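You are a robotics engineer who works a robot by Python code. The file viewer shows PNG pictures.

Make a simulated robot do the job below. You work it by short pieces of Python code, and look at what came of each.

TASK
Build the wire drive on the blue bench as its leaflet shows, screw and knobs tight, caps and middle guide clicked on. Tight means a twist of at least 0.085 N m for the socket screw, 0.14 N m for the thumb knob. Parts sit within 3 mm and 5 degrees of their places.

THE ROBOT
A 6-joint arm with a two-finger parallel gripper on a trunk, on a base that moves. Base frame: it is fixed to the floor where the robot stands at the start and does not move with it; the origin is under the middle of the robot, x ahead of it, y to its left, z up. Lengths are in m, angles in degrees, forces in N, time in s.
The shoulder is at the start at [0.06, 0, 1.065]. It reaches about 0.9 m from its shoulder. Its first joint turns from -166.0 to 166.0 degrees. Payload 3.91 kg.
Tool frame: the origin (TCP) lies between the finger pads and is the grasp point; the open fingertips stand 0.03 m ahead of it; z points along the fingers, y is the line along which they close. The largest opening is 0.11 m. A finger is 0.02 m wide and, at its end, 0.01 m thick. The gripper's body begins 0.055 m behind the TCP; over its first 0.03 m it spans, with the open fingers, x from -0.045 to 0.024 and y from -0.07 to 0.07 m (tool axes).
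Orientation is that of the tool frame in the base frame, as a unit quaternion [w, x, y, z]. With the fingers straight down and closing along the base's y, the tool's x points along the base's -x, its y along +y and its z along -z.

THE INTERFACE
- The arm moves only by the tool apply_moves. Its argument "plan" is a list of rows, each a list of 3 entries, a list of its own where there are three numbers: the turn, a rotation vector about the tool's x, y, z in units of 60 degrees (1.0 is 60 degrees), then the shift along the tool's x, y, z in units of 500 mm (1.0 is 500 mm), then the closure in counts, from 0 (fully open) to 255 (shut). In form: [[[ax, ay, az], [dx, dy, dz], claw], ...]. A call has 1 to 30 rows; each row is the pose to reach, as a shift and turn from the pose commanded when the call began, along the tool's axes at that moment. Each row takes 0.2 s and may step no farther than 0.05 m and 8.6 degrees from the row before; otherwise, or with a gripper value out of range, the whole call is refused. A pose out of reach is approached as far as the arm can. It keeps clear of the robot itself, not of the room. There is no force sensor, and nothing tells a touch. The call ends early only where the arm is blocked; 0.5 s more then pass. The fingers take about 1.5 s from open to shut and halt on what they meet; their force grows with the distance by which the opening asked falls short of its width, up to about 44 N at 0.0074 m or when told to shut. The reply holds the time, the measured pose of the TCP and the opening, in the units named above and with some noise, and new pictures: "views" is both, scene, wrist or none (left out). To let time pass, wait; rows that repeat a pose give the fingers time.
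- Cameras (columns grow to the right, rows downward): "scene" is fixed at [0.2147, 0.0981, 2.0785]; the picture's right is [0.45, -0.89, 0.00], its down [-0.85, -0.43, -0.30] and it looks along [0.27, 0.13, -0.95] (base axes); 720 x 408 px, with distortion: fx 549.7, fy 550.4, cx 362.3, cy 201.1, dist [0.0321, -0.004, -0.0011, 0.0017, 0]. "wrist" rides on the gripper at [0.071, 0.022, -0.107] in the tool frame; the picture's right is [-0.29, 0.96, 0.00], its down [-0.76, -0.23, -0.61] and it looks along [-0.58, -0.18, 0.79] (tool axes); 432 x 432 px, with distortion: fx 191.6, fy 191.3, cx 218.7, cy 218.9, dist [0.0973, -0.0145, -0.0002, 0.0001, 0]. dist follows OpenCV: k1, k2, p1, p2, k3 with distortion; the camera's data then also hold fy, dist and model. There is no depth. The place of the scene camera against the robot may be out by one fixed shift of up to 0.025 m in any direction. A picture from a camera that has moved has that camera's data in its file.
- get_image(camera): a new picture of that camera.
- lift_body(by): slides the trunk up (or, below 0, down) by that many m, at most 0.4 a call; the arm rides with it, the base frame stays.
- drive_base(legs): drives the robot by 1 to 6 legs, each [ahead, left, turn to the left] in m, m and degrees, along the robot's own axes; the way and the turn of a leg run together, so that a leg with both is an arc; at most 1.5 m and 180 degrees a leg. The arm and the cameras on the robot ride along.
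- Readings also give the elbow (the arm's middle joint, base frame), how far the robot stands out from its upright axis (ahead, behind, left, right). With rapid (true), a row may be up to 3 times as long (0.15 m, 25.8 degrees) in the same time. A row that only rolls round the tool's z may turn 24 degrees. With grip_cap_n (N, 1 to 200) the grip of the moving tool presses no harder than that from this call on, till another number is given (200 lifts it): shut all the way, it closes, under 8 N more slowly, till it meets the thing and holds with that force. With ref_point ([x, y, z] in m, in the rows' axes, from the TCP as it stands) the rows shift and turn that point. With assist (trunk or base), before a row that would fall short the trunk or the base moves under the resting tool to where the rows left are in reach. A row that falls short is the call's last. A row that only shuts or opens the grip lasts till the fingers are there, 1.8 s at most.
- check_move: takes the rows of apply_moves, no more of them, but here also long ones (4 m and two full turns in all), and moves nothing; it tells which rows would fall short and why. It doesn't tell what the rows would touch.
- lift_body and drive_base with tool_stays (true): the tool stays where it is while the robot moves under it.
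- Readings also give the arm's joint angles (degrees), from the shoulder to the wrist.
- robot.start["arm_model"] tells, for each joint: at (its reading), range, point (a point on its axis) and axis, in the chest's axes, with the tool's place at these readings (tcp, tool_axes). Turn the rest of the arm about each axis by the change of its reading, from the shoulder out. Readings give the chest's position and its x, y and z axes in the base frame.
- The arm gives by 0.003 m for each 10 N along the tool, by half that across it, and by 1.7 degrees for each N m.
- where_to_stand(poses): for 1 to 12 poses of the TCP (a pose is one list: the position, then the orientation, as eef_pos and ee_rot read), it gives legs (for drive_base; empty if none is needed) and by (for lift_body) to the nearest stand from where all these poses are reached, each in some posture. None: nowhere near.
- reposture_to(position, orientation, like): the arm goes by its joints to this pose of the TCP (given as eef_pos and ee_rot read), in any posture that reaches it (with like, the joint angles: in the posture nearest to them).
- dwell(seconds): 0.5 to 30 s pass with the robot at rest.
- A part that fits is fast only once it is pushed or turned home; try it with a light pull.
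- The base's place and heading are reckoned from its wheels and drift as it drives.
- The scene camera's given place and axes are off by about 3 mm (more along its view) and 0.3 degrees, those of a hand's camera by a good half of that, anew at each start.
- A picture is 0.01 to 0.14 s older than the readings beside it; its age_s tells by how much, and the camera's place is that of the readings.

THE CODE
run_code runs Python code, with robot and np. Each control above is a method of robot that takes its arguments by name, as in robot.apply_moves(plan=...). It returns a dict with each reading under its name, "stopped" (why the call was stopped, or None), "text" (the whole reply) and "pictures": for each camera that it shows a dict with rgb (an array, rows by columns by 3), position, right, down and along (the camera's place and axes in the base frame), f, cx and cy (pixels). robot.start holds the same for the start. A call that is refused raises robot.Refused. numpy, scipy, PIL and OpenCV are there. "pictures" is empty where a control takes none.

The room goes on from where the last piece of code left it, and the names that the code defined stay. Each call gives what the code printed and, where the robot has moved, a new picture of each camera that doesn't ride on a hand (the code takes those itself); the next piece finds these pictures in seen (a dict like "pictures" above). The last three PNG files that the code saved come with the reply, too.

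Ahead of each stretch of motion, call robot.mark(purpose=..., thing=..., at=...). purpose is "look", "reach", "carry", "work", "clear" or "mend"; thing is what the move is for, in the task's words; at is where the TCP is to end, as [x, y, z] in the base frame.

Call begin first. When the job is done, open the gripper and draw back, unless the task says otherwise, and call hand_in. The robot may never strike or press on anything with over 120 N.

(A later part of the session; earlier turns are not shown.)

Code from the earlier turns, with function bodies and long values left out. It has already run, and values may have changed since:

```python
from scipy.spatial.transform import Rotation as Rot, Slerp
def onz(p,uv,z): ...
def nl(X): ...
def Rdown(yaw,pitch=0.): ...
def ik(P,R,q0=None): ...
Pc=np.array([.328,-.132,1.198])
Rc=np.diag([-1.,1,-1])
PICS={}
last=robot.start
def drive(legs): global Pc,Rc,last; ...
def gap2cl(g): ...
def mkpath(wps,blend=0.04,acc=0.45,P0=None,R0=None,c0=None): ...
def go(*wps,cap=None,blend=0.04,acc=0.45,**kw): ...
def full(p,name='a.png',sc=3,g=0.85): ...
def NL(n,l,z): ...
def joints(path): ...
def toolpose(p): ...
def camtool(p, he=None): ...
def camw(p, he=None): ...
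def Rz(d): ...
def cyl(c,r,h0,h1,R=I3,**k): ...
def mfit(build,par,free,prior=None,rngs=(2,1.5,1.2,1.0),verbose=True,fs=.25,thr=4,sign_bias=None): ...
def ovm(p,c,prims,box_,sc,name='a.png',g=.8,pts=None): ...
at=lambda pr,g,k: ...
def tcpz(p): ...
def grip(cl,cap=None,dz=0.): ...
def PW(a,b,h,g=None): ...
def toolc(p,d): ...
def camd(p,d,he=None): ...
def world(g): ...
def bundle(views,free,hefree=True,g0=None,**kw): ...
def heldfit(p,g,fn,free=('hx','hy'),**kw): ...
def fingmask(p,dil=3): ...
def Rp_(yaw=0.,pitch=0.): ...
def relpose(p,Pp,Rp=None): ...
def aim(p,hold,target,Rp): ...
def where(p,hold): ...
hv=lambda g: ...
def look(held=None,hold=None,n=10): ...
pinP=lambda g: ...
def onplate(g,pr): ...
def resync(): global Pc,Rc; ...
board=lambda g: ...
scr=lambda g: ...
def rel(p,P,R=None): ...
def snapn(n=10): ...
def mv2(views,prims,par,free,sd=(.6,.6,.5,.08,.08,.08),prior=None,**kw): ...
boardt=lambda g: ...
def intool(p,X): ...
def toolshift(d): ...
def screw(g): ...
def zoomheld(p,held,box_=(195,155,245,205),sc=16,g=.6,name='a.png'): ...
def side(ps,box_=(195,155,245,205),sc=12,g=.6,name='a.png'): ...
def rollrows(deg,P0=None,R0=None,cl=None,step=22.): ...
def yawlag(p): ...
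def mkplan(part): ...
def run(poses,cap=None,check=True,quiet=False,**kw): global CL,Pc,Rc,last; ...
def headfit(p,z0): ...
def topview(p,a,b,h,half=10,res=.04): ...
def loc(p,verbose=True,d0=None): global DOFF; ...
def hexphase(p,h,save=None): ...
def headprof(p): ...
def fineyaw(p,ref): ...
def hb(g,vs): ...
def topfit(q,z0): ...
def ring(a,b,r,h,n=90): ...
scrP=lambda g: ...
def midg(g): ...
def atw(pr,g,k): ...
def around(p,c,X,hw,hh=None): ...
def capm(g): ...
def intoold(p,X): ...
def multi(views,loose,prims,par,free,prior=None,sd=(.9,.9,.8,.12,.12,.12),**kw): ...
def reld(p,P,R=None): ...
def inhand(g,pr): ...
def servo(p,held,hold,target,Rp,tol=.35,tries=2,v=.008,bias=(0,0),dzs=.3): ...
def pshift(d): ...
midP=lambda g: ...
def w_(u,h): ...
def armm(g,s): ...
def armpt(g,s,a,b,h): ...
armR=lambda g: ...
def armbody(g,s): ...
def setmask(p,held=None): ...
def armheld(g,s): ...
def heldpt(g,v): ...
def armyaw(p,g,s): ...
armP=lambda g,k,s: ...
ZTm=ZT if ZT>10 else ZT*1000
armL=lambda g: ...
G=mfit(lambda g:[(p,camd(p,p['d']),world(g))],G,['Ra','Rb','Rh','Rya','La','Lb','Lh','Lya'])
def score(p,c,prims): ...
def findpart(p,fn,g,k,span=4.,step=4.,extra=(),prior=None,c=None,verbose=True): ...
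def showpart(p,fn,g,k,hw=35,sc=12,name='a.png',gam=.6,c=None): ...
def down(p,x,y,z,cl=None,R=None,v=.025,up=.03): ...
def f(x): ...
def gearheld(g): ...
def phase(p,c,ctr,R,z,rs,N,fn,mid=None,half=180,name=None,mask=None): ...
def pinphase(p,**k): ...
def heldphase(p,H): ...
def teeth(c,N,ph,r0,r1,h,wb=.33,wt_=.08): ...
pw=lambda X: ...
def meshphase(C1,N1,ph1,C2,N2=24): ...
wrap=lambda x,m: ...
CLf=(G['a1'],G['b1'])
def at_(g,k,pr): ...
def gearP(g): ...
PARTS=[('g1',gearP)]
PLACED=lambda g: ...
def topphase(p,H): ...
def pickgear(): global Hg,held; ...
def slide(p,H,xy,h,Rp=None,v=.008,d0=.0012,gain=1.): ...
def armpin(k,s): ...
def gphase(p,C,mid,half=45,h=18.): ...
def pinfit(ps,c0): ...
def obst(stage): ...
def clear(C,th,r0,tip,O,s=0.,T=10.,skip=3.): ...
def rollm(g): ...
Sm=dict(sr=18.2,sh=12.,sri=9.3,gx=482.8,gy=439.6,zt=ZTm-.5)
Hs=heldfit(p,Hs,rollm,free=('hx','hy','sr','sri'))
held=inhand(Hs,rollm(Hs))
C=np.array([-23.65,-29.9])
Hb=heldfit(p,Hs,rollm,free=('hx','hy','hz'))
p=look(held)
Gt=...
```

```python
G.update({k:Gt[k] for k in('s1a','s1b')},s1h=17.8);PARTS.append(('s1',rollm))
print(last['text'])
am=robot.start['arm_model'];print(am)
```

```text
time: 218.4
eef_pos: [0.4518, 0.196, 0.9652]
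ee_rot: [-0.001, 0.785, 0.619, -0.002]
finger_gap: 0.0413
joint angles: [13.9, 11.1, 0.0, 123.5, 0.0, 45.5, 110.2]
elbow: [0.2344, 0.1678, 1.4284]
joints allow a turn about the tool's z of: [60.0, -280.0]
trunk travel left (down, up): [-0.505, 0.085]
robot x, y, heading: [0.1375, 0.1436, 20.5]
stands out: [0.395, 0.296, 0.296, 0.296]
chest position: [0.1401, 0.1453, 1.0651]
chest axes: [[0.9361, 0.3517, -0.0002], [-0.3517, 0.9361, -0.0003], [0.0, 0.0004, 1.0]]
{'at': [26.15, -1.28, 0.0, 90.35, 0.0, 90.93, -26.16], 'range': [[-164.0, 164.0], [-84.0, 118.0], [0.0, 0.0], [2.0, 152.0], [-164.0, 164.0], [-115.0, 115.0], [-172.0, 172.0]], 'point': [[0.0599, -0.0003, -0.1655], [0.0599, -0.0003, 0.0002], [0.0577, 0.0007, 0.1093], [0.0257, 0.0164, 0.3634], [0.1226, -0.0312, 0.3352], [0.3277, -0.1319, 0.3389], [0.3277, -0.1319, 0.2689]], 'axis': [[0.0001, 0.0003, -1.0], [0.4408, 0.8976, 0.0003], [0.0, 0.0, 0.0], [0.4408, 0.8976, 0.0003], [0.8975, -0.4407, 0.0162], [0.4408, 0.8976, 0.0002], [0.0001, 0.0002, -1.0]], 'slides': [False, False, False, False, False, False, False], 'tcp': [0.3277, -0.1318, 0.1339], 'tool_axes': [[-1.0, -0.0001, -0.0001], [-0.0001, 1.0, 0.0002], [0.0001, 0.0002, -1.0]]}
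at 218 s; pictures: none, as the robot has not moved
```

```python
def ikat(bn,bl,hd,P,R,q0=None):
    c=NL(bn,bl,1.0651)+np.r_[Rz(hd)[:2,:2]@[.003,.0007],0];Rb=Rz(hd)
    d=Rb.T@(P-c)-[.06,0,0];q0=[-np.degrees(np.arctan2(d[1],d[0])),60,0,45,0,75,0]
    M=Rb.T@R@np.diag([-1.,1,-1]);q0[6]=wrap(-np.degrees(np.arctan2(M[1,0],M[0,0]))-q0[0],360)
    return ik(Rb.T@(P-c),Rb.T@R,q0)
def out(bn,bl,hd,P):
    s=NL(bn,bl,0)+Rz(hd)@[.063,0,0];d=P-s;return np.degrees(np.arctan2(d[1],d[0])),np.hypot(d[0],d[1])
print(Rdown(0,10)[:,2],nl(np.array([.1375,.1436])))
for nm,P,sts in(('steel2',[1.071,-.108,.897],[(.19,-.30),(.19,-.33),(.2,-.30)]),('knob2',[.928,.220,.894],[(.19,-.12),(.2,-.12),(.19,-.02),(.19,-.3)]),('or1',[.867,.202,.893],[(.19,-.3),(.19,-.02)]),('knob1',[.541,.667,.894],[(.19,-.02),(.19,-.05),(.19,-.12)])):
    for bn,bl in sts:
        y,r=out(bn,bl,20.5,np.array(P));o=[]
        for t in(0,4,8,12,16,20):
            q,e=ikat(bn,bl,20.5,np.array(P),Rdown(y,t));o.append((t,round(q[3]),round(e,1)))
        print(nm,bn,bl,round(y),round(r,3),o)
```

```text
[ 0.1736  0.     -0.9848] [0.1791 0.0861]
steel2 0.19 -0.3 7 0.734 [(0, 2, np.float64(29.7)), (4, 2, np.float64(17.9)), (8, 2, np.float64(6.1)), (12, 10, np.float64(0.0)), (16, 21, np.float64(0.0)), (20, 28, np.float64(0.0))]
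steel2 0.19 -0.33 9 0.727 [(0, 2, np.float64(24.2)), (4, 2, np.float64(12.4)), (8, 2, np.float64(0.6)), (12, 16, np.float64(0.0)), (16, 25, np.float64(0.0)), (20, 31, np.float64(0.0))]
steel2 0.2 -0.3 6 0.724 [(0, 2, np.float64(21.7)), (4, 2, np.float64(9.9)), (8, 5, np.float64(0.0)), (12, 18, np.float64(0.0)), (16, 26, np.float64(0.0)), (20, 33, np.float64(0.0))]
knob2 0.19 -0.12 21 0.693 [(0, 8, np.float64(0.0)), (4, 19, np.float64(0.0)), (8, 28, np.float64(0.0)), (12, 34, np.float64(0.0)), (16, 40, np.float64(0.0)), (20, 45, np.float64(0.0))]
knob2 0.2 -0.12 21 0.683 [(0, 16, np.float64(0.0)), (4, 25, np.float64(0.0)), (8, 32, np.float64(0.0)), (12, 38, np.float64(0.0)), (16, 44, np.float64(0.0)), (20, 49, np.float64(0.0))]
knob2 0.19 -0.02 12 0.7 [(0, 2, np.float64(2.1)), (4, 14, np.float64(0.0)), (8, 24, np.float64(0.0)), (12, 31, np.float64(0.0)), (16, 37, np.float64(0.0)), (20, 42, np.float64(0.0))]
knob2 0.19 -0.3 35 0.716 [(0, 2, np.float64(15.1)), (4, 2, np.float64(3.3)), (8, 13, np.float64(0.0)), (12, 23, np.float64(0.0)), (16, 30, np.float64(0.0)), (20, 36, np.float64(0.0))]
or1 0.19 -0.3 37 0.656 [(0, 32, np.float64(0.0)), (4, 38, np.float64(0.0)), (8, 43, np.float64(0.0)), (12, 48, np.float64(0.0)), (16, 53, np.float64(0.0)), (20, 57, np.float64(0.0))]
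or1 0.19 -0.02 12 0.637 [(0, 40, np.float64(0.0)), (4, 45, np.float64(0.0)), (8, 50, np.float64(0.0)), (12, 54, np.float64(0.0)), (16, 59, np.float64(0.0)), (20, 63, np.float64(0.0))]
knob1 0.19 -0.02 64 0.667 [(0, 27, np.float64(0.0)), (4, 33, np.float64(0.0)), (8, 39, np.float64(0.0)), (12, 45, np.float64(0.0)), (16, 49, np.float64(0.0)), (20, 54, np.float64(0.0))]
knob1 0.19 -0.05 65 0.688 [(0, 13, np.float64(0.0)), (4, 23, np.float64(0.0)), (8, 30, np.float64(0.0)), (12, 37, np.float64(0.0)), (16, 42, np.float64(0.0)), (20, 47, np.float64(0.0))]
knob1 0.19 -0.12 69 0.739 [(0, 2, np.float64(33.4)), (4, 2, np.float64(21.5)), (8, 2, np.float64(9.8)), (12, 5, np.float64(0.0)), (16, 18, np.float64(0.0)), (20, 26, np.float64(0.0))]
at 218 s; pictures: none, as the robot has not moved
```

```python
go(dict(P=Pc+[0,0,.065],v=.035,cl=gap2cl(.05)))
robot.mark(purpose='reach',thing='second steel roller',at=[1.071,-.108,.897])
r=drive([[.011,-.404,0.]])
print(nl(np.array(r['robot x, y, heading'][:2])))
p=look()
full(p)
```

```text
t 220.6 gap 0.0499 q [13.8, 2.3, 0.0, 118.2, -0.1, 59.5, 110.3] meas-cmd [ 2.9 -0.9 -2.1] [-0.07  0.09  0.36]
t 223.2 stopped None pos [0.6076, -0.1738, 1.0283] gap 0.0499 q [13.8, 2.3, 0.0, 118.2, -0.1, 59.5, 110.3] base [0.2939, -0.2254, 20.6] chest [0.2928, -0.2266, 1.0651]
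[ 0.196  -0.3141]
  loc n 7 mad 0.28 d [ 2.6 11.   3.2  0.1  0.  -0.3] | tool [ -28.01 -424.24  125.27] yaw -127.79 zaxis(deg) [ 0.04 -0.  ]
  true-cmd [10.15  7.65  1.53] W113
at 223 s; pictures: scene, a.png
```

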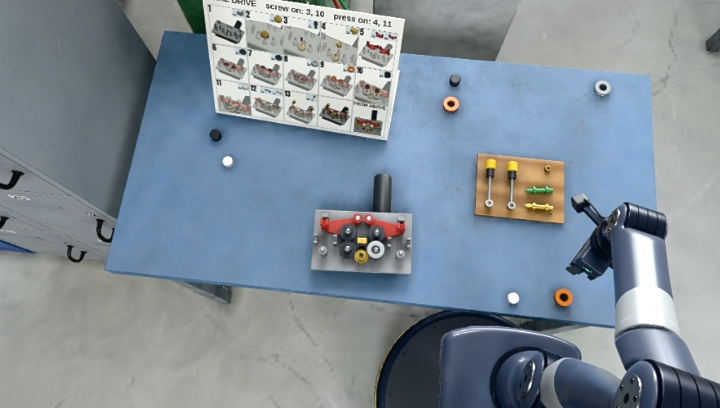

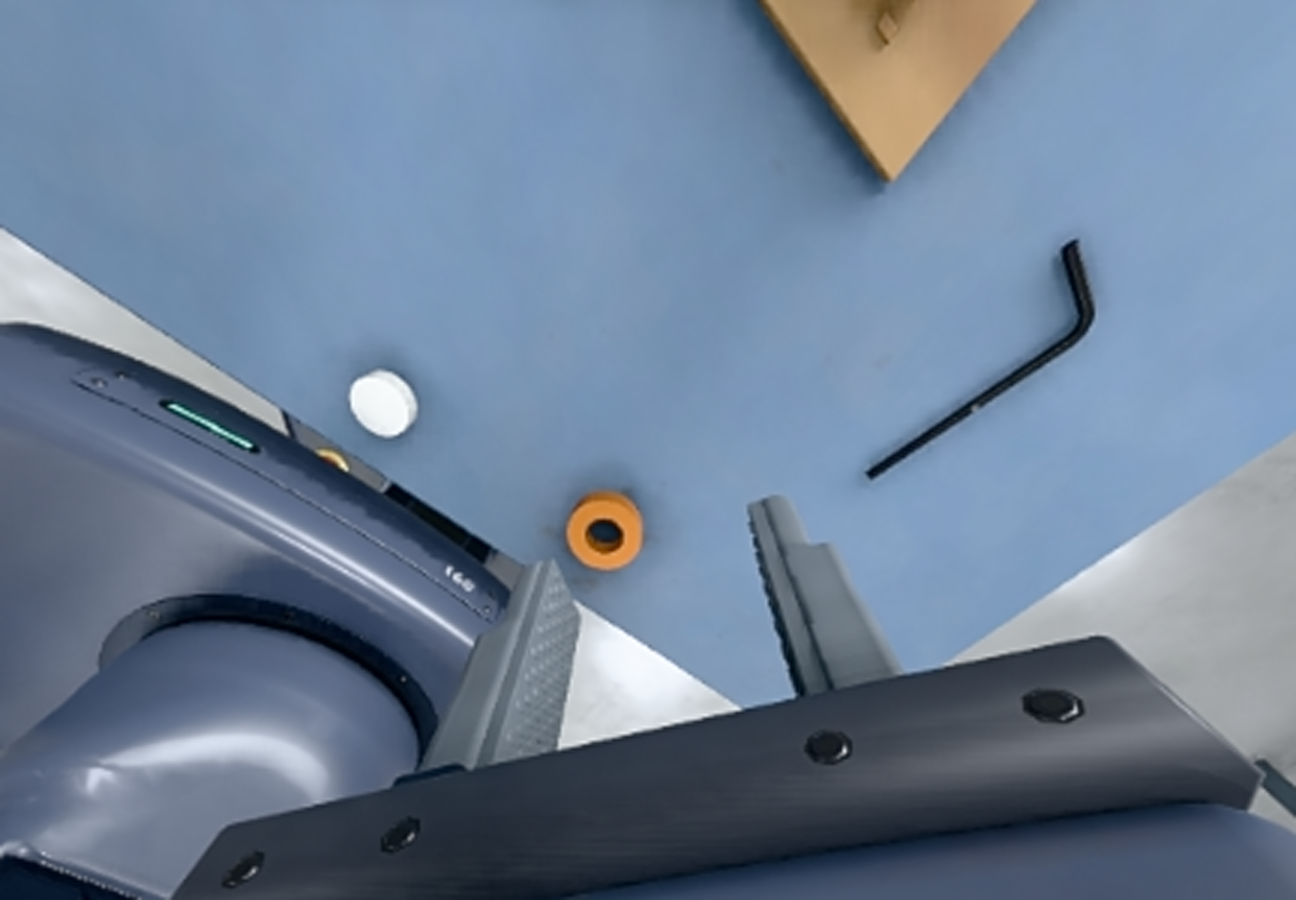

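```python
DOFF=np.zeros(6);pDr=p
c=camw(p);print('or2',onz(c,np.array([604,533])/3,.872)*1000,'cap2',onz(c,np.array([381,404])/3,.872)*1000)
Rt=Rdown(8,14);Ph=np.array([1.071,-.108,.897])-Rt[:,2]*.065
wp=[dict(P=[.80,-.15,1.02],R=Rdown(-45,4)),dict(P=Ph+[-.04,0,.03],R=Rdown(4,13)),dict(P=Ph,R=Rt)]
path=mkpath(wp);J=joints(path+[(np.array([1.073,-.108,.897]),Rt,0)]);print(len(path),J.min(0).round(0),J.max(0).round(0))
run(path)
p=snapn();g1=findpart(p,rollm,dict(Sm,sr=18.4,sri=9.5,gx=1071.,gy=-108.),'g',span=8,extra=['sr','sri']);showpart(p,rollm,g1,'g',sc=10);p1=p
```

```text
or2 [ 559.6909 -205.4967  872.    ] cap2 [ 510.7422 -110.7826  872.    ]
17 [12.  3.  0. 18. -4. 59. -0.  0.] [ 14.  79.   0. 118.   0.  71. 109.   0.]
t 227.7 gap 0.0499 q [13.1, 70.0, 0.0, 24.9, 0.0, 71.1, -0.8] meas-cmd [ 3.4  0.5 -0.9] [-0.33 -0.07  0.39]
  W114 [1058.7 -109.8  958.2]
n 122 mad 0.082 gx=1075.52(0.07) gy=-109.75(0.06) sr=18.27(0.06) sri=9.36(0.08)
at 228 s; pictures: scene, a.png
```

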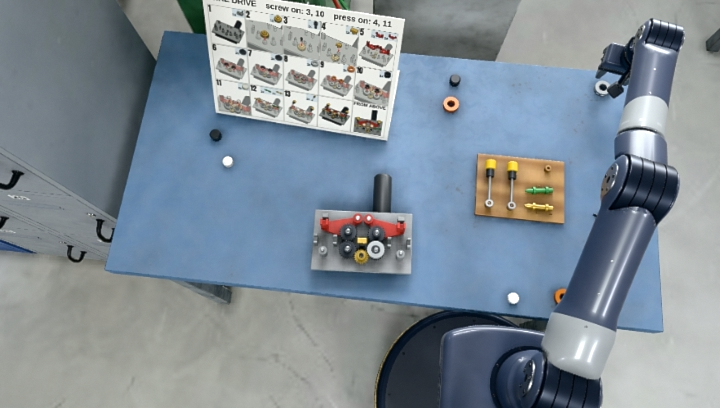

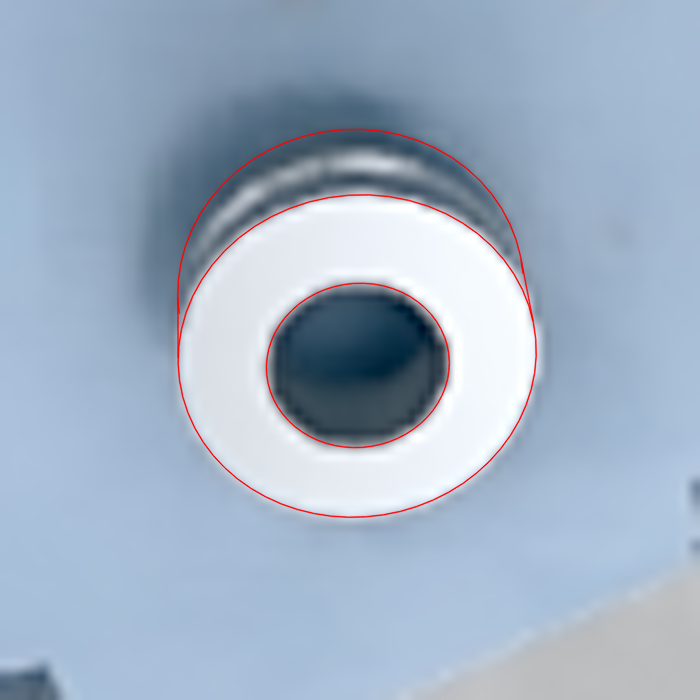

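```python
Pg=(np.array([g1['gx'],g1['gy'],ZTm+6.6])-Rt@[2.5,0,30])/1000
Pq,Rq=rel(p1,Pg,Rt);Pq[2]=Pg[2]
go(dict(P=Pq+[-.003,0,.028],R=Rq,cl=gap2cl(.047),b=.012),dict(P=Pq,v=.02))
p=snapn();g2=findpart(p,rollm,dict(g1,sh=12.,zt=ZTm),'g',extra=['sr','sri']);showpart(p,rollm,g2,'g',hw=50,sc=10);t_=intool(p,[g2['gx'],g2['gy'],g2['zt']+6.6]);print(t_);p2=p
```

```text
t 229.0 gap 0.0471 q [13.3, 77.3, 0.0, 21.4, 0.3, 67.5, -0.5] meas-cmd [ 2.4  2.4 -2.2] [-0.03  0.29  0.36]
  W115 [1069.2 -108.7  894.8]
n 105 mad 0.084 gx=1076.73(0.07) gy=-110.01(0.05) sr=18.61(0.05) sri=9.55(0.07)
[-0.3415 -2.4648 28.9759]
at 229 s; pictures: scene, a.png
```

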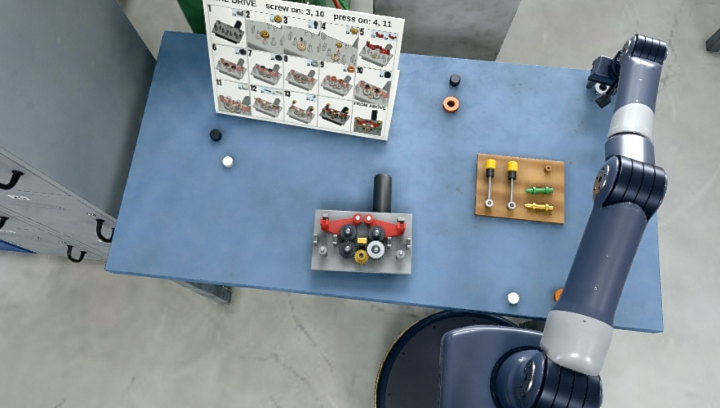

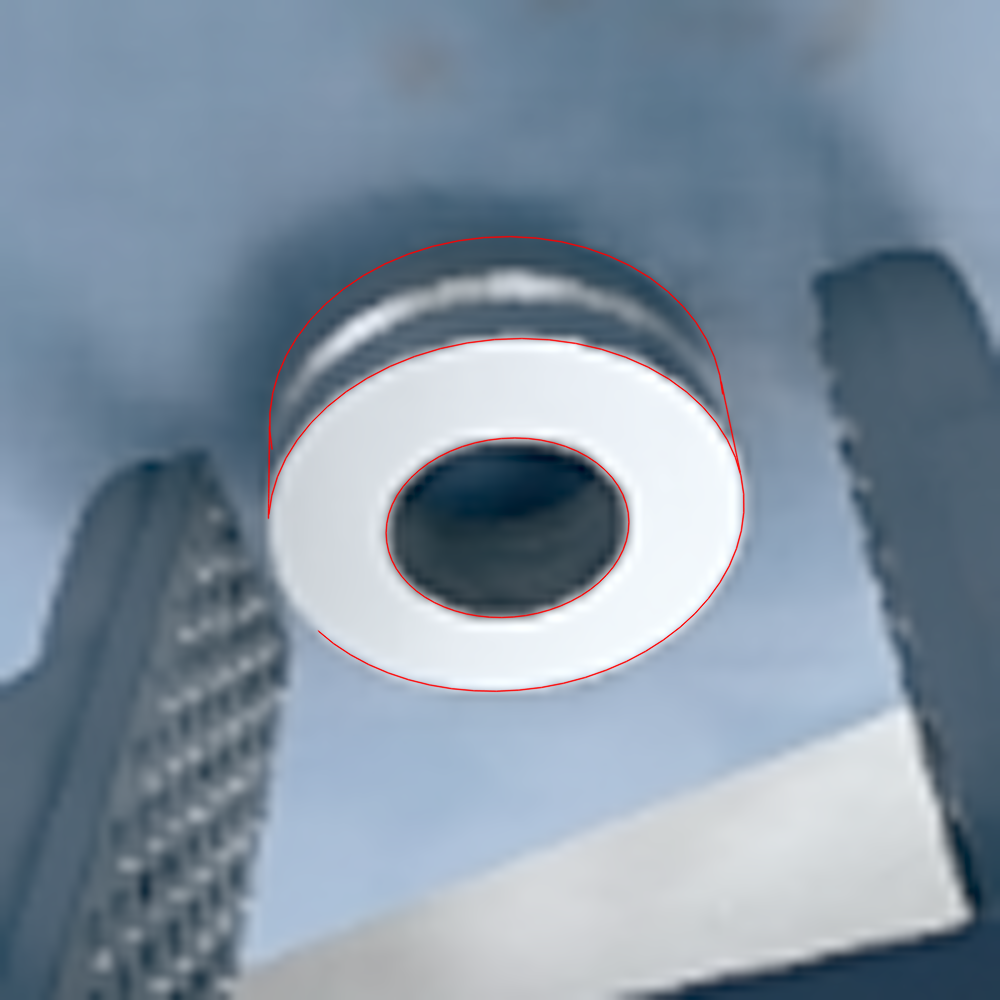

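```python
go(dict(P=toolshift([-1.8,-2.1,-1.6]),v=.01,cl=gap2cl(.044)),quiet=True)
grip(255,cap=30);p=snapn()
Pt,Rt_=toolpose(p);M=Rt_.T@np.eye(3)   # world axes in tool
e=Rot.from_matrix(Rt_.T@Rz(8)@np.diag([-1.,1,-1])).as_euler('xyz',degrees=True);print(e)
t_=intool(p,[g2['gx'],g2['gy'],ZTm+.7]);print(t_)
Hs=dict(sr=18.42,sh=12.,sri=9.5,hx=t_[0],hy=0.,hz=t_[2],rx=e[0],ry=e[1],rz=0.)
Hs=heldfit(p,Hs,rollm,free=('hx','hy','hz'),rngs=(3,2,1.5,1.2,1))
Hb=heldfit(p,Hs,rollm,free=('hx','hy','hz','rx','ry'))
ovm(dict(p,gm=fingmask(p)),camtool(p),inhand(Hs,rollm(Hs)),(170,140,270,230),10);print(heldpt(Hs,(0,0,6.6)))
```

```text
t 230.9 gap 0.0353 q [13.4, 77.6, 0.0, 20.2, 0.4, 68.4, -0.6] meas-cmd [ 2.6  2.9 -1.5] [-0.15  0.29  0.34]
  W116 [1071.2 -110.5  896.6]
[ 0.1476 13.7351 -0.0622]
[ 3.0909 -0.3604 36.1208]
n 91 mad 0.062 hx=3.58(0.18) hy=0.14(0.09) hz=36.77(0.36)
n 91 mad 0.061 hx=3.62(0.33) hy=0.16(0.15) hz=36.71(0.54) rx=0.10(0.49) ry=13.80(0.45)
[ 2.009   0.1578 30.362 ]
at 231 s; pictures: scene, a.png
```

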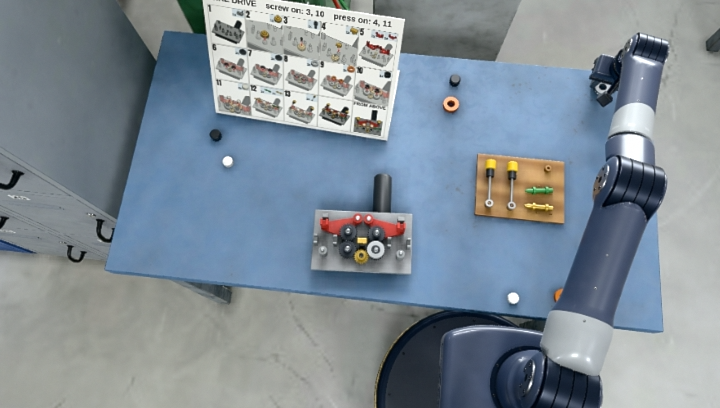

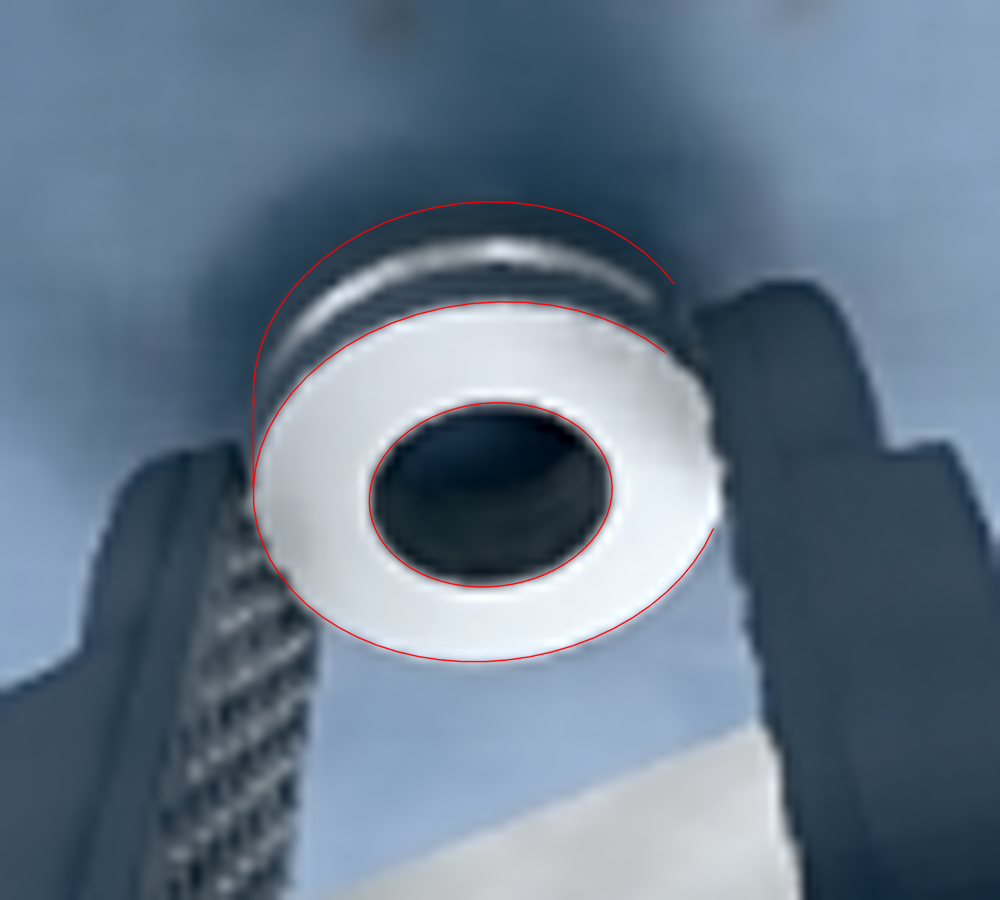

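```python
def Rheld(H,psi): return Rdown(psi)@Rot.from_euler('xy',[H['rx'],H['ry']],degrees=True).as_matrix().T
robot.mark(purpose='carry',thing='second steel roller',at=list(PW(*CLf,59)))
go(dict(P=Pc+[-.003,0,.025],v=.02))
p=snapn(5);Hb=heldfit(p,Hs,rollm,free=('hx','hy','hz'))
assert abs(Hb['hz']-Hs['hz'])<1 and abs(Hb['hx']-Hs['hx'])<.6
OFF=np.array([.005,-.002,0]);DOFF=np.array([-5.,2,0,0,0,0])
Rt=Rheld(Hs,G['yaw']+128);tp=PW(CLf[0],CLf[1]+1.,47)-Rt@hv(Hs)/1000+OFF
wp=[dict(P=Pc+[-.06,.02,.07],v=.035,R=Rheld(Hs,15)),dict(P=[.70,.11,1.035],R=Rheld(Hs,85),v=.04),dict(P=tp+[0,0,.04],R=Rt,b=.025,v=.04),dict(P=tp,v=.02)]
path=mkpath(wp,acc=.35);J=joints(path);print(len(path),J.min(0).round(0),J.max(0).round(0))
run(path)
held=inhand(Hs,rollm(Hs));p=look(held,hv(Hs));Hb=heldfit(p,Hs,rollm,free=('hx','hy','hz','ry'))
zoomheld(p,held,(160,110,280,230),7);full(p,'b.png')
```

```text
t 232.0 gap 0.0353 q [13.4, 75.2, 0.0, 20.7, 0.4, 70.3, -0.6] meas-cmd [ 3.4  2.2 -1.8] [-0.27  0.27  0.44]
  W117 [1068.9 -109.9  922.1]
n 102 mad 0.079 hx=3.46(0.16) hy=0.08(0.08) hz=36.98(0.33)
25 [-53.  25.   0.  26.   1.  56. -87.   0.] [13. 72.  0. 90. 16. 68. -1.  0.]
t 237.6 gap 0.0353 q [-52.1, 33.7, 0.0, 87.0, 16.2, 58.0, -88.1] meas-cmd [ 0.7 -0.9 -2.3] [-0.    0.07  0.36]
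  loc n 1299 mad 0.36 d [-2.7  2.8 -0.3  0.1 -0.1 -0. ] | tool [-17.45  24.51  81.42] yaw 128.31 zaxis(deg) [-8.6  10.63]
  held at [-20.93  28.52  44.85]
  true-cmd [-1.09  1.32 -2.15] W118
n 97 mad 0.087 hx=3.90(0.24) hy=0.16(0.09) hz=36.43(0.42) ry=14.27(0.41)
at 238 s; pictures: scene, a.png, b.png
```

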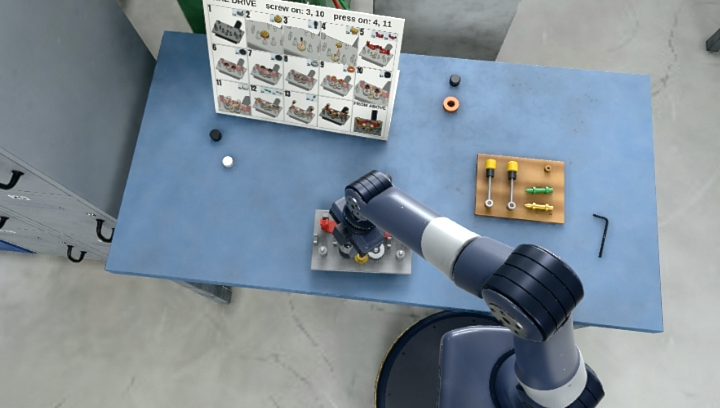

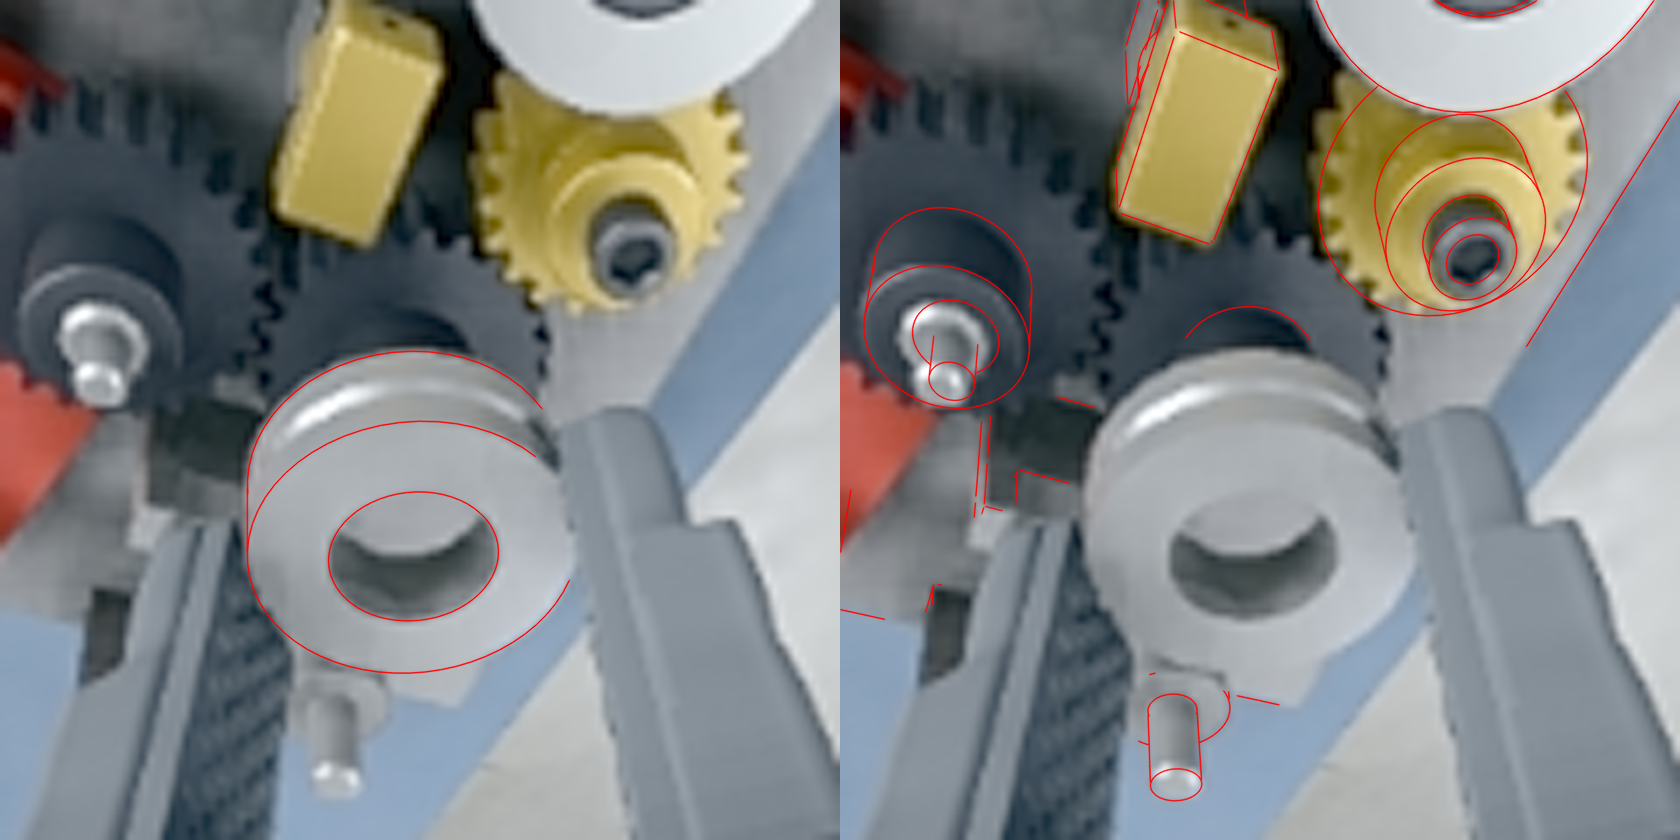

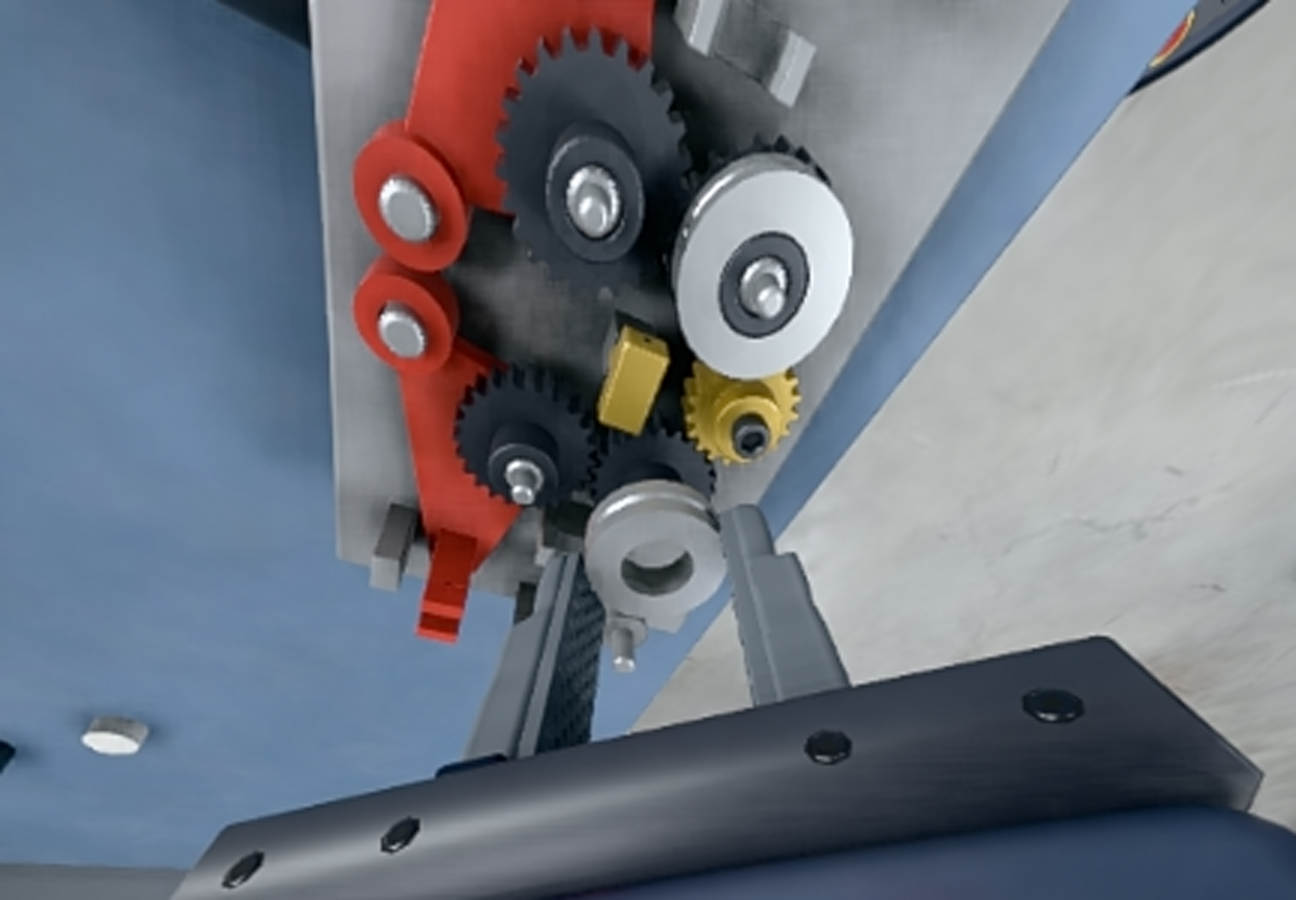

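```python
ps=[PICS[k] for k in('W108','W109','W110','W118')]
G=mfit(lambda g:[(q,camd(q,q['d']),world(g)) for q in ps],G,['Ra','Rb','Rya','La','Lb','Lya','g3a','g3b','g4a','g4b'],rngs=(2,1.5,1.2))
Gt=mfit(lambda g:[(q,camd(q,q['d']),world(g)) for q in [PICS[k] for k in('W92','W93','W94','W95','W108','W109')]],G,['g2a','g2b'],rngs=(1.5,1.2))
print(armpin('L',1),armpin('R',-1));loc(p)
C=np.array([Gt['g2a'],Gt['g2b']]);G.update(g2a=C[0],g2b=C[1])
P,R=aim(p,hv(Hs),[*C,32.5],p['Rp'])
go(dict(P=P+[0,0,.007],R=R,v=.01,b=.004),dict(P=P,v=.008))
p=look(held,hv(Hs));print(np.degrees((p['Rp']@inhand(Hs,[cyl((0,0),1,0,1)])[0]['R'])[:2,2]))
zoomheld(p,held,(185,145,255,215),12)
```

```text
n 5776 mad 0.191 Ra=46.89(0.02) Rb=-11.72(0.02) Rya=2.09(0.04) La=47.37(0.02) Lb=12.00(0.02) Lya=-0.87(0.08) g3a=14.84(0.05) g3b=30.97(0.06) g4a=13.34(0.05) g4b=-30.45(0.06)
n 7786 mad 0.198 g2a=-23.34(0.05) g2b=30.22(0.07)
[13.6231 30.0592] [ 13.5356 -30.4949]
  loc n 1304 mad 0.30 d [-2.8  2.8 -0.3  0.1 -0.1 -0. ] | tool [-17.55  24.53  81.38] yaw 128.30 zaxis(deg) [-8.53 10.65]
t 238.3 gap 0.0353 q [-52.5, 34.8, 0.0, 87.7, 16.5, 56.0, -88.3] meas-cmd [-0.4 -2.3 -1.3] [-0.    0.07  0.36]
  loc n 1269 mad 0.30 d [-2.4  3.  -0.3 -0.  -0.  -0. ] | tool [-20.43  26.63  68.89] yaw 128.30 zaxis(deg) [-8.58 10.66]
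  held at [-23.9   30.65  32.33]
  true-cmd [-1.7   1.76 -2.37] W119
[ 0.0325 -0.0773]
at 238 s; pictures: scene, a.png
```

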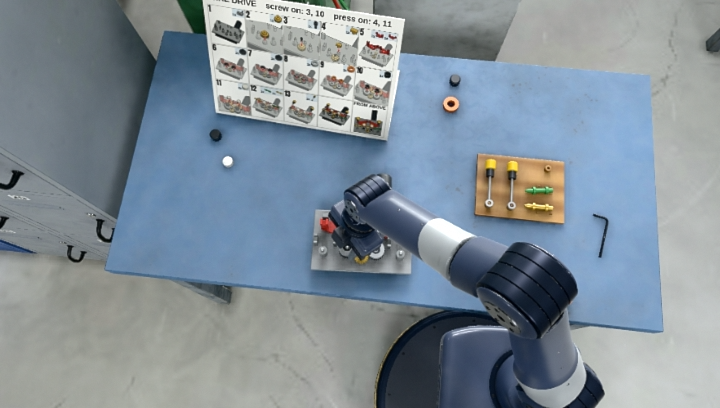

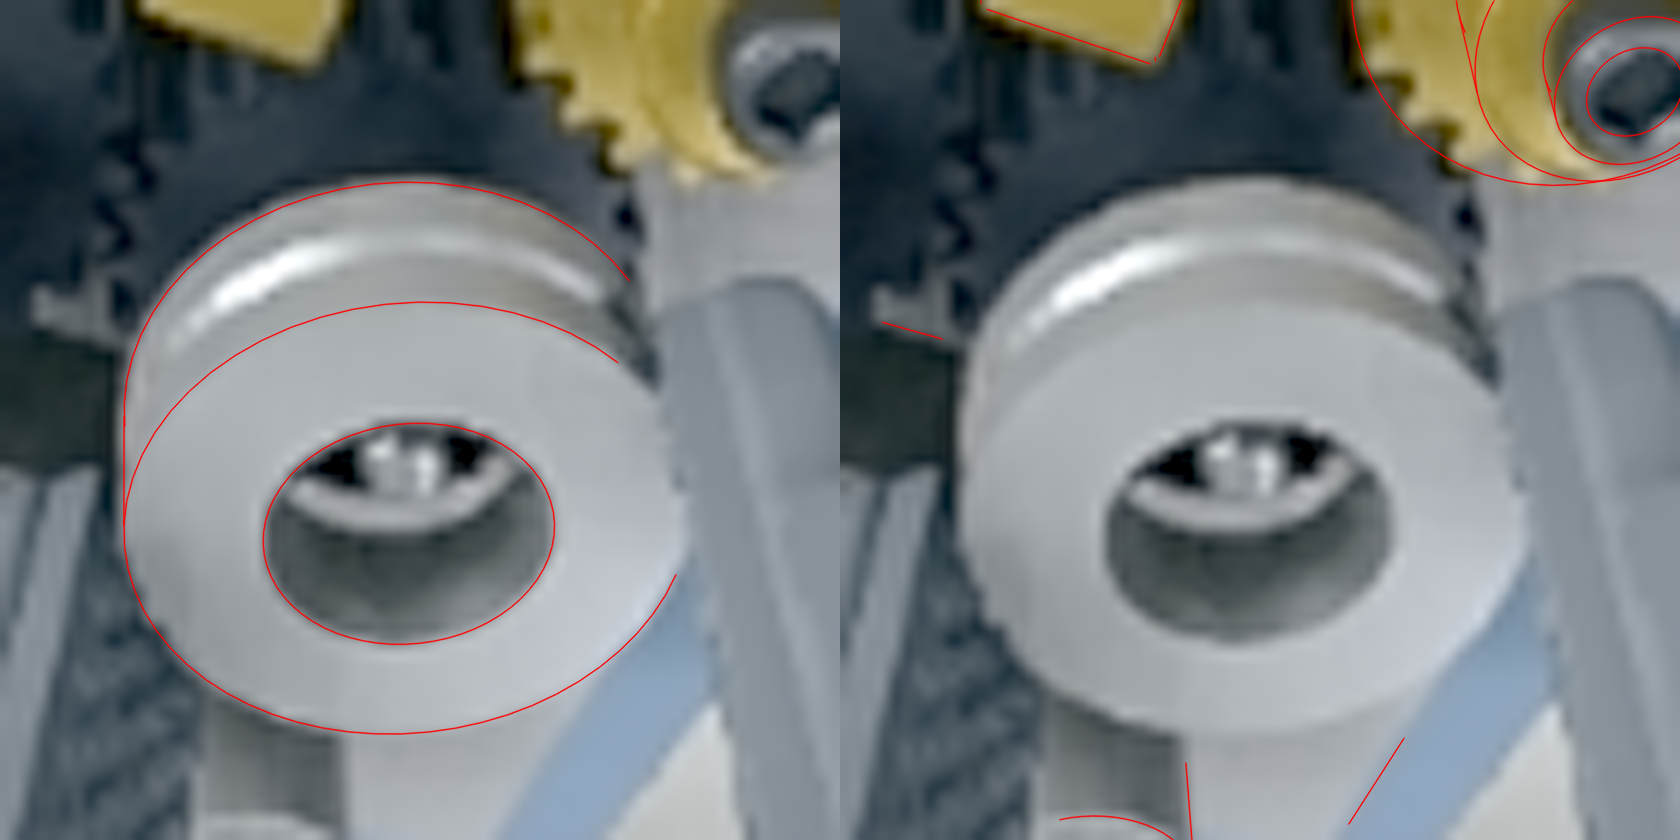

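```python
slide(p,Hs,C,27.,gain=.9,v=.004,d0=.0005)
p=look(held,hv(Hs));Hb=heldfit(p,Hs,rollm,free=('hx','hy','hz','ry'))
zoomheld(p,held,(185,145,255,215),12)
```

```text
t 239.2 gap 0.0353 q [-52.5, 35.4, 0.0, 87.9, 16.6, 55.4, -88.5] meas-cmd [-0.5 -1.3 -2.4] [-0.    0.07  0.36]
  loc n 1266 mad 0.31 d [-2.4  2.6 -0.4  0.1 -0.2 -0. ] | tool [-20.09  26.52  63.8 ] yaw 128.30 zaxis(deg) [-8.51 10.71]
  held at [-23.51  30.58  27.24]
  true-cmd [-1.86  2.04 -2.13] W120
n 101 mad 0.079 hx=3.88(0.23) hy=0.15(0.09) hz=36.40(0.41) ry=14.14(0.38)
at 239 s; pictures: scene, a.png
```

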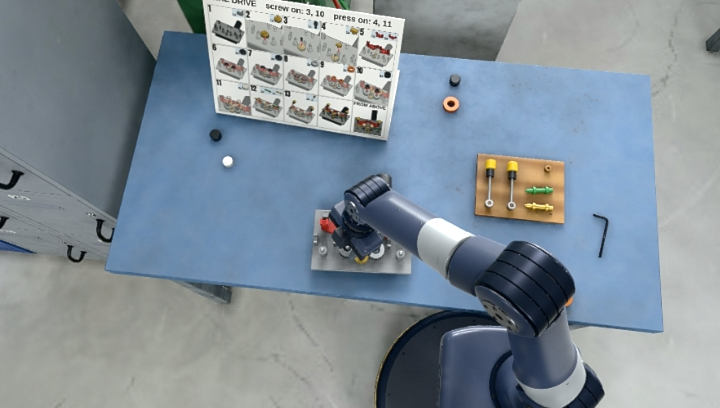

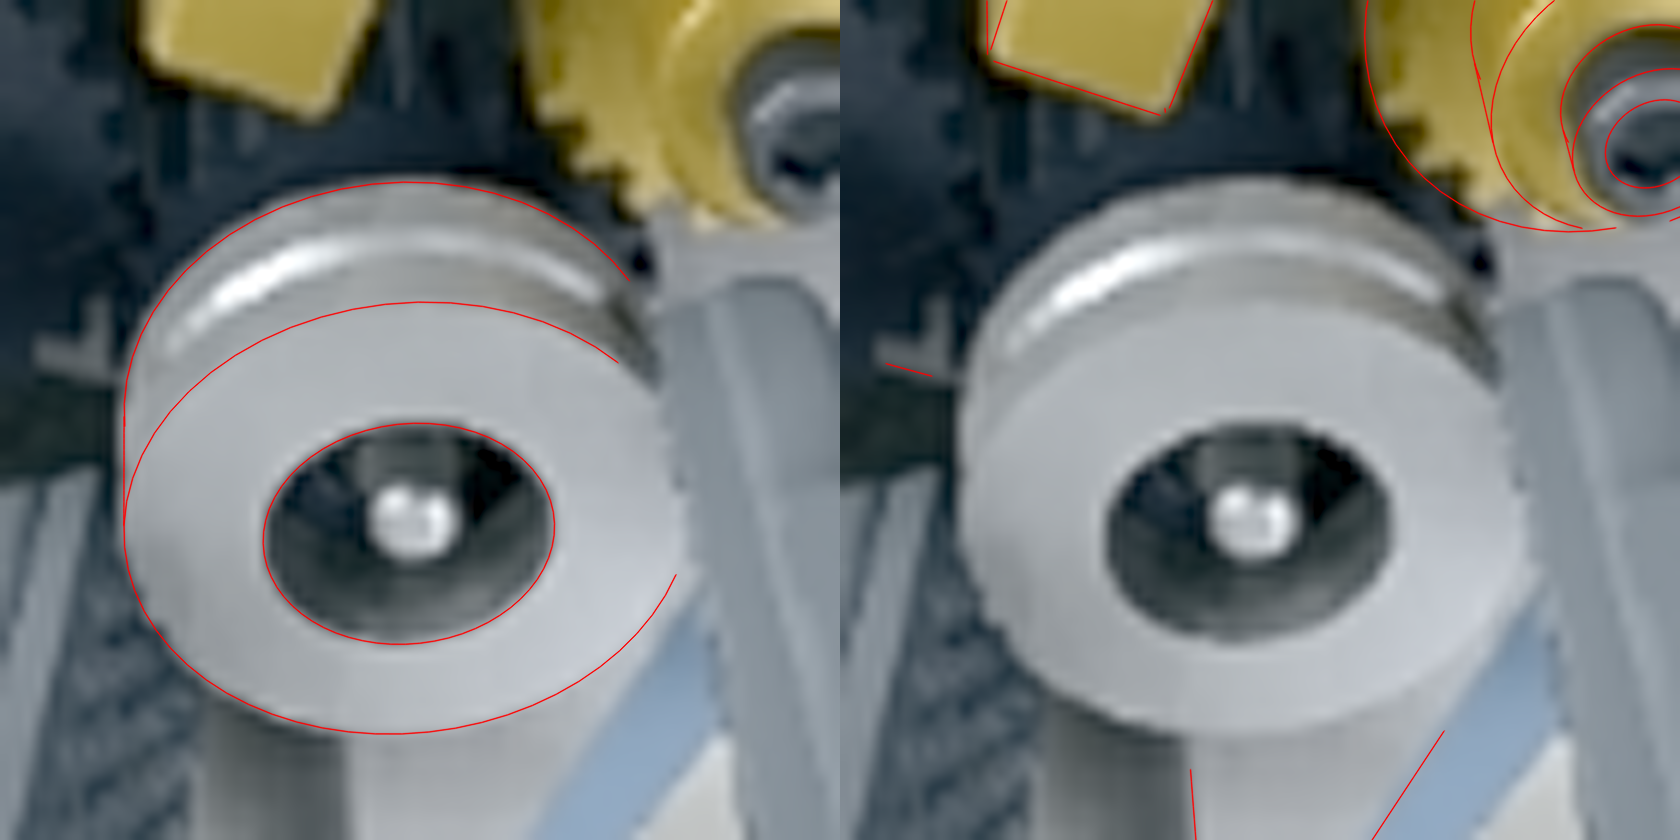

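```python
slide(p,Hs,C,23.4,gain=.6,v=.005,d0=.0005)
p=look(held,hv(Hs));Hb=heldfit(p,Hs,rollm,free=('hx','hy','hz'))
assert abs(Hb['hz']-Hs['hz'])<1 and where(p,hv(Hs))[2]<25
robot.mark(purpose='clear',thing='second steel roller',at=list(Pc+[0,0,.05]))
run([(Pc,Rc,gap2cl(.0395))],quiet=True)
G.update(s2a=C[0],s2b=C[1],s2h=18.)
p=look(held)
Gt=mfit(lambda g:[(dict(p,gm=fingmask(p)),camd(p,p['d']),onplate(g,at_(g,'s2',rollm(g))))],G,['s2a','s2b','s2h'],rngs=(3,2,1.5,1.2,1))
ovm(dict(p,gm=fingmask(p)),camd(p,p['d']),onplate(Gt,at_(Gt,'s2',rollm(Gt))),(175,135,265,215),12,g=.6);
```

```text
t 239.8 gap 0.0353 q [-52.6, 35.8, 0.0, 88.0, 16.7, 55.0, -88.6] meas-cmd [-1.6 -1.  -1.4] [-0.11  0.1   0.37]
  loc n 1250 mad 0.32 d [-2.6  2.5  0.5  0.  -0.1  0. ] | tool [-20.43  27.26  60.2 ] yaw 128.31 zaxis(deg) [-8.58 10.59]
  held at [-23.9   31.24  23.64]
  true-cmd [-2.3   2.99 -1.89] W121
n 101 mad 0.083 hx=3.68(0.16) hy=0.10(0.08) hz=36.68(0.33)
  loc n 1233 mad 0.31 d [-3.1  2.9 -1.1  0.1 -0.1  0. ] | tool [-19.84  26.19  60.3 ] yaw 128.31 zaxis(deg) [-8.64 10.65]
  true-cmd [-1.71  1.93 -1.79] W122
n 114 mad 0.084 s2a=-23.89(0.11) s2b=30.68(0.20) s2h=18.33(0.28)
at 241 s; pictures: scene, a.png
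```

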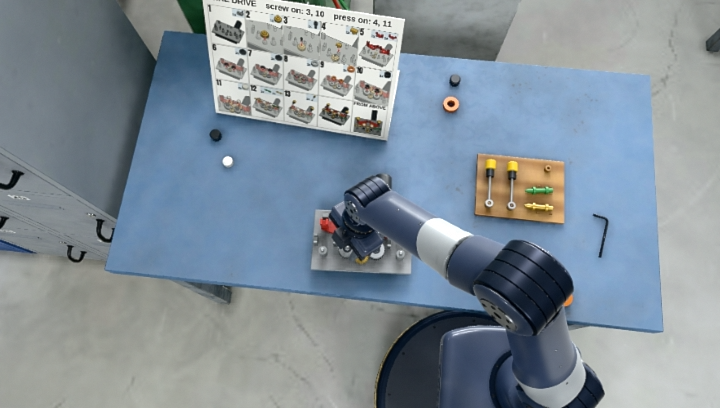

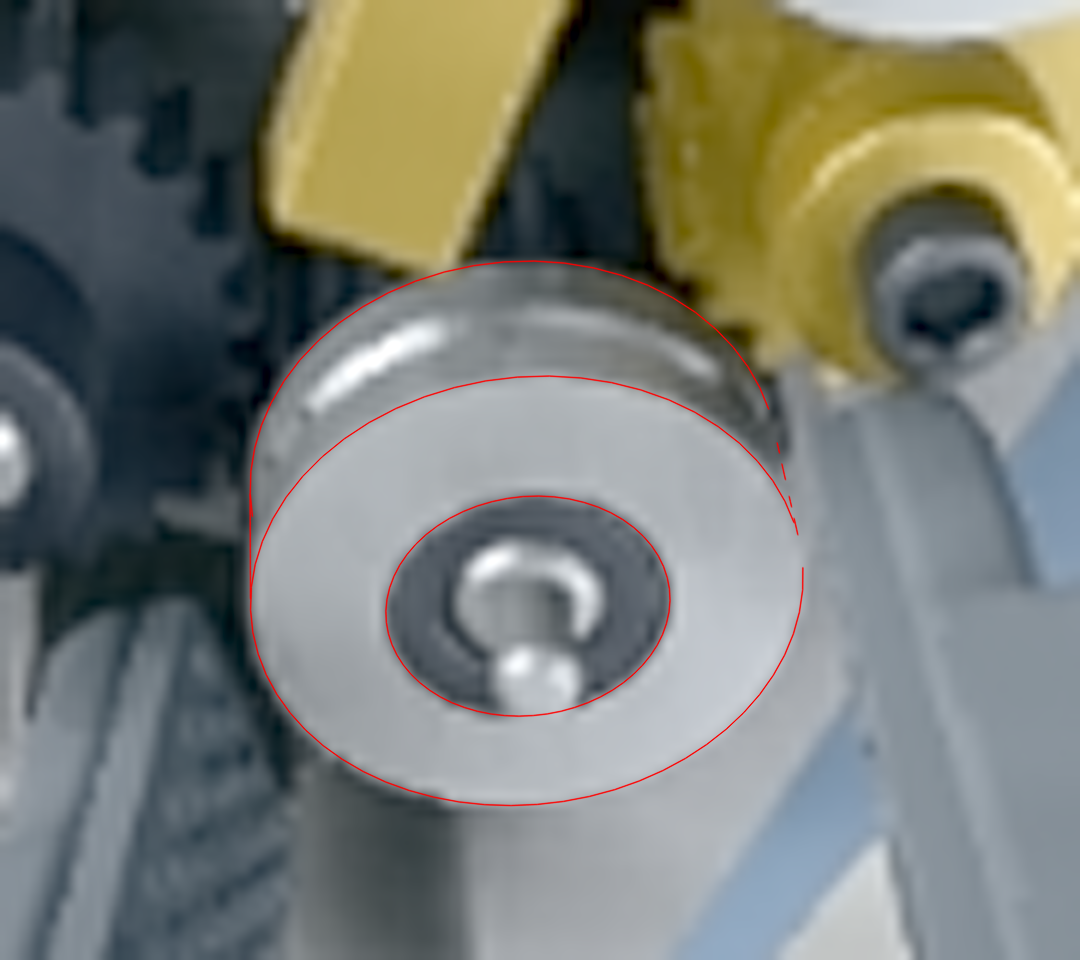

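```python
G.update({k:Gt[k] for k in('s2a','s2b')},s2h=18.);PARTS.append(('s2',rollm))
OFF=np.array([.003,-.0025,0])
robot.mark(purpose='reach',thing='orange roller',at=[.867,.202,.895])
Pt=np.array([.867,.202,.96])+OFF
wp=[dict(P=Pc+[0,0,.06],v=.03,b=.02),dict(P=NL(.68,-.09,1.02),R=Rdown(65),cl=gap2cl(.05)),dict(P=Pt+[-.03,-.012,.025],R=Rdown(28)),dict(P=Pt,R=Rdown(25))]
path=mkpath(wp);J=joints(path);print(len(path),J.min(0).round(0),J.max(0).round(0))
run(path)
p=snapn();g1=findpart(p,rollm,dict(Sm,sr=18.4,sri=9.5,gx=870.,gy=200.),'g',span=4,extra=['sr','sri','sh']);showpart(p,rollm,g1,'g',sc=10);p1=p;full(p,'b.png')
```

```text
21 [-52.  29.   0.  27.   0.  56. -88.   0.] [-17.  68.   0.  87.  16.  84.  13.   0.]
t 245.9 gap 0.0501 q [-17.0, 68.9, 0.0, 26.4, 0.0, 84.8, 12.4] meas-cmd [ 1.5  1.1 -3.3] [-0.16  0.2   0.41]
  W123 [872.5 200.5 956.7]
n 119 mad 0.096 gx=873.07(0.20) gy=199.99(0.07) sr=18.42(0.09) sri=9.41(0.09) sh=11.64(0.57)
at 246 s; pictures: scene, a.png, b.png
```

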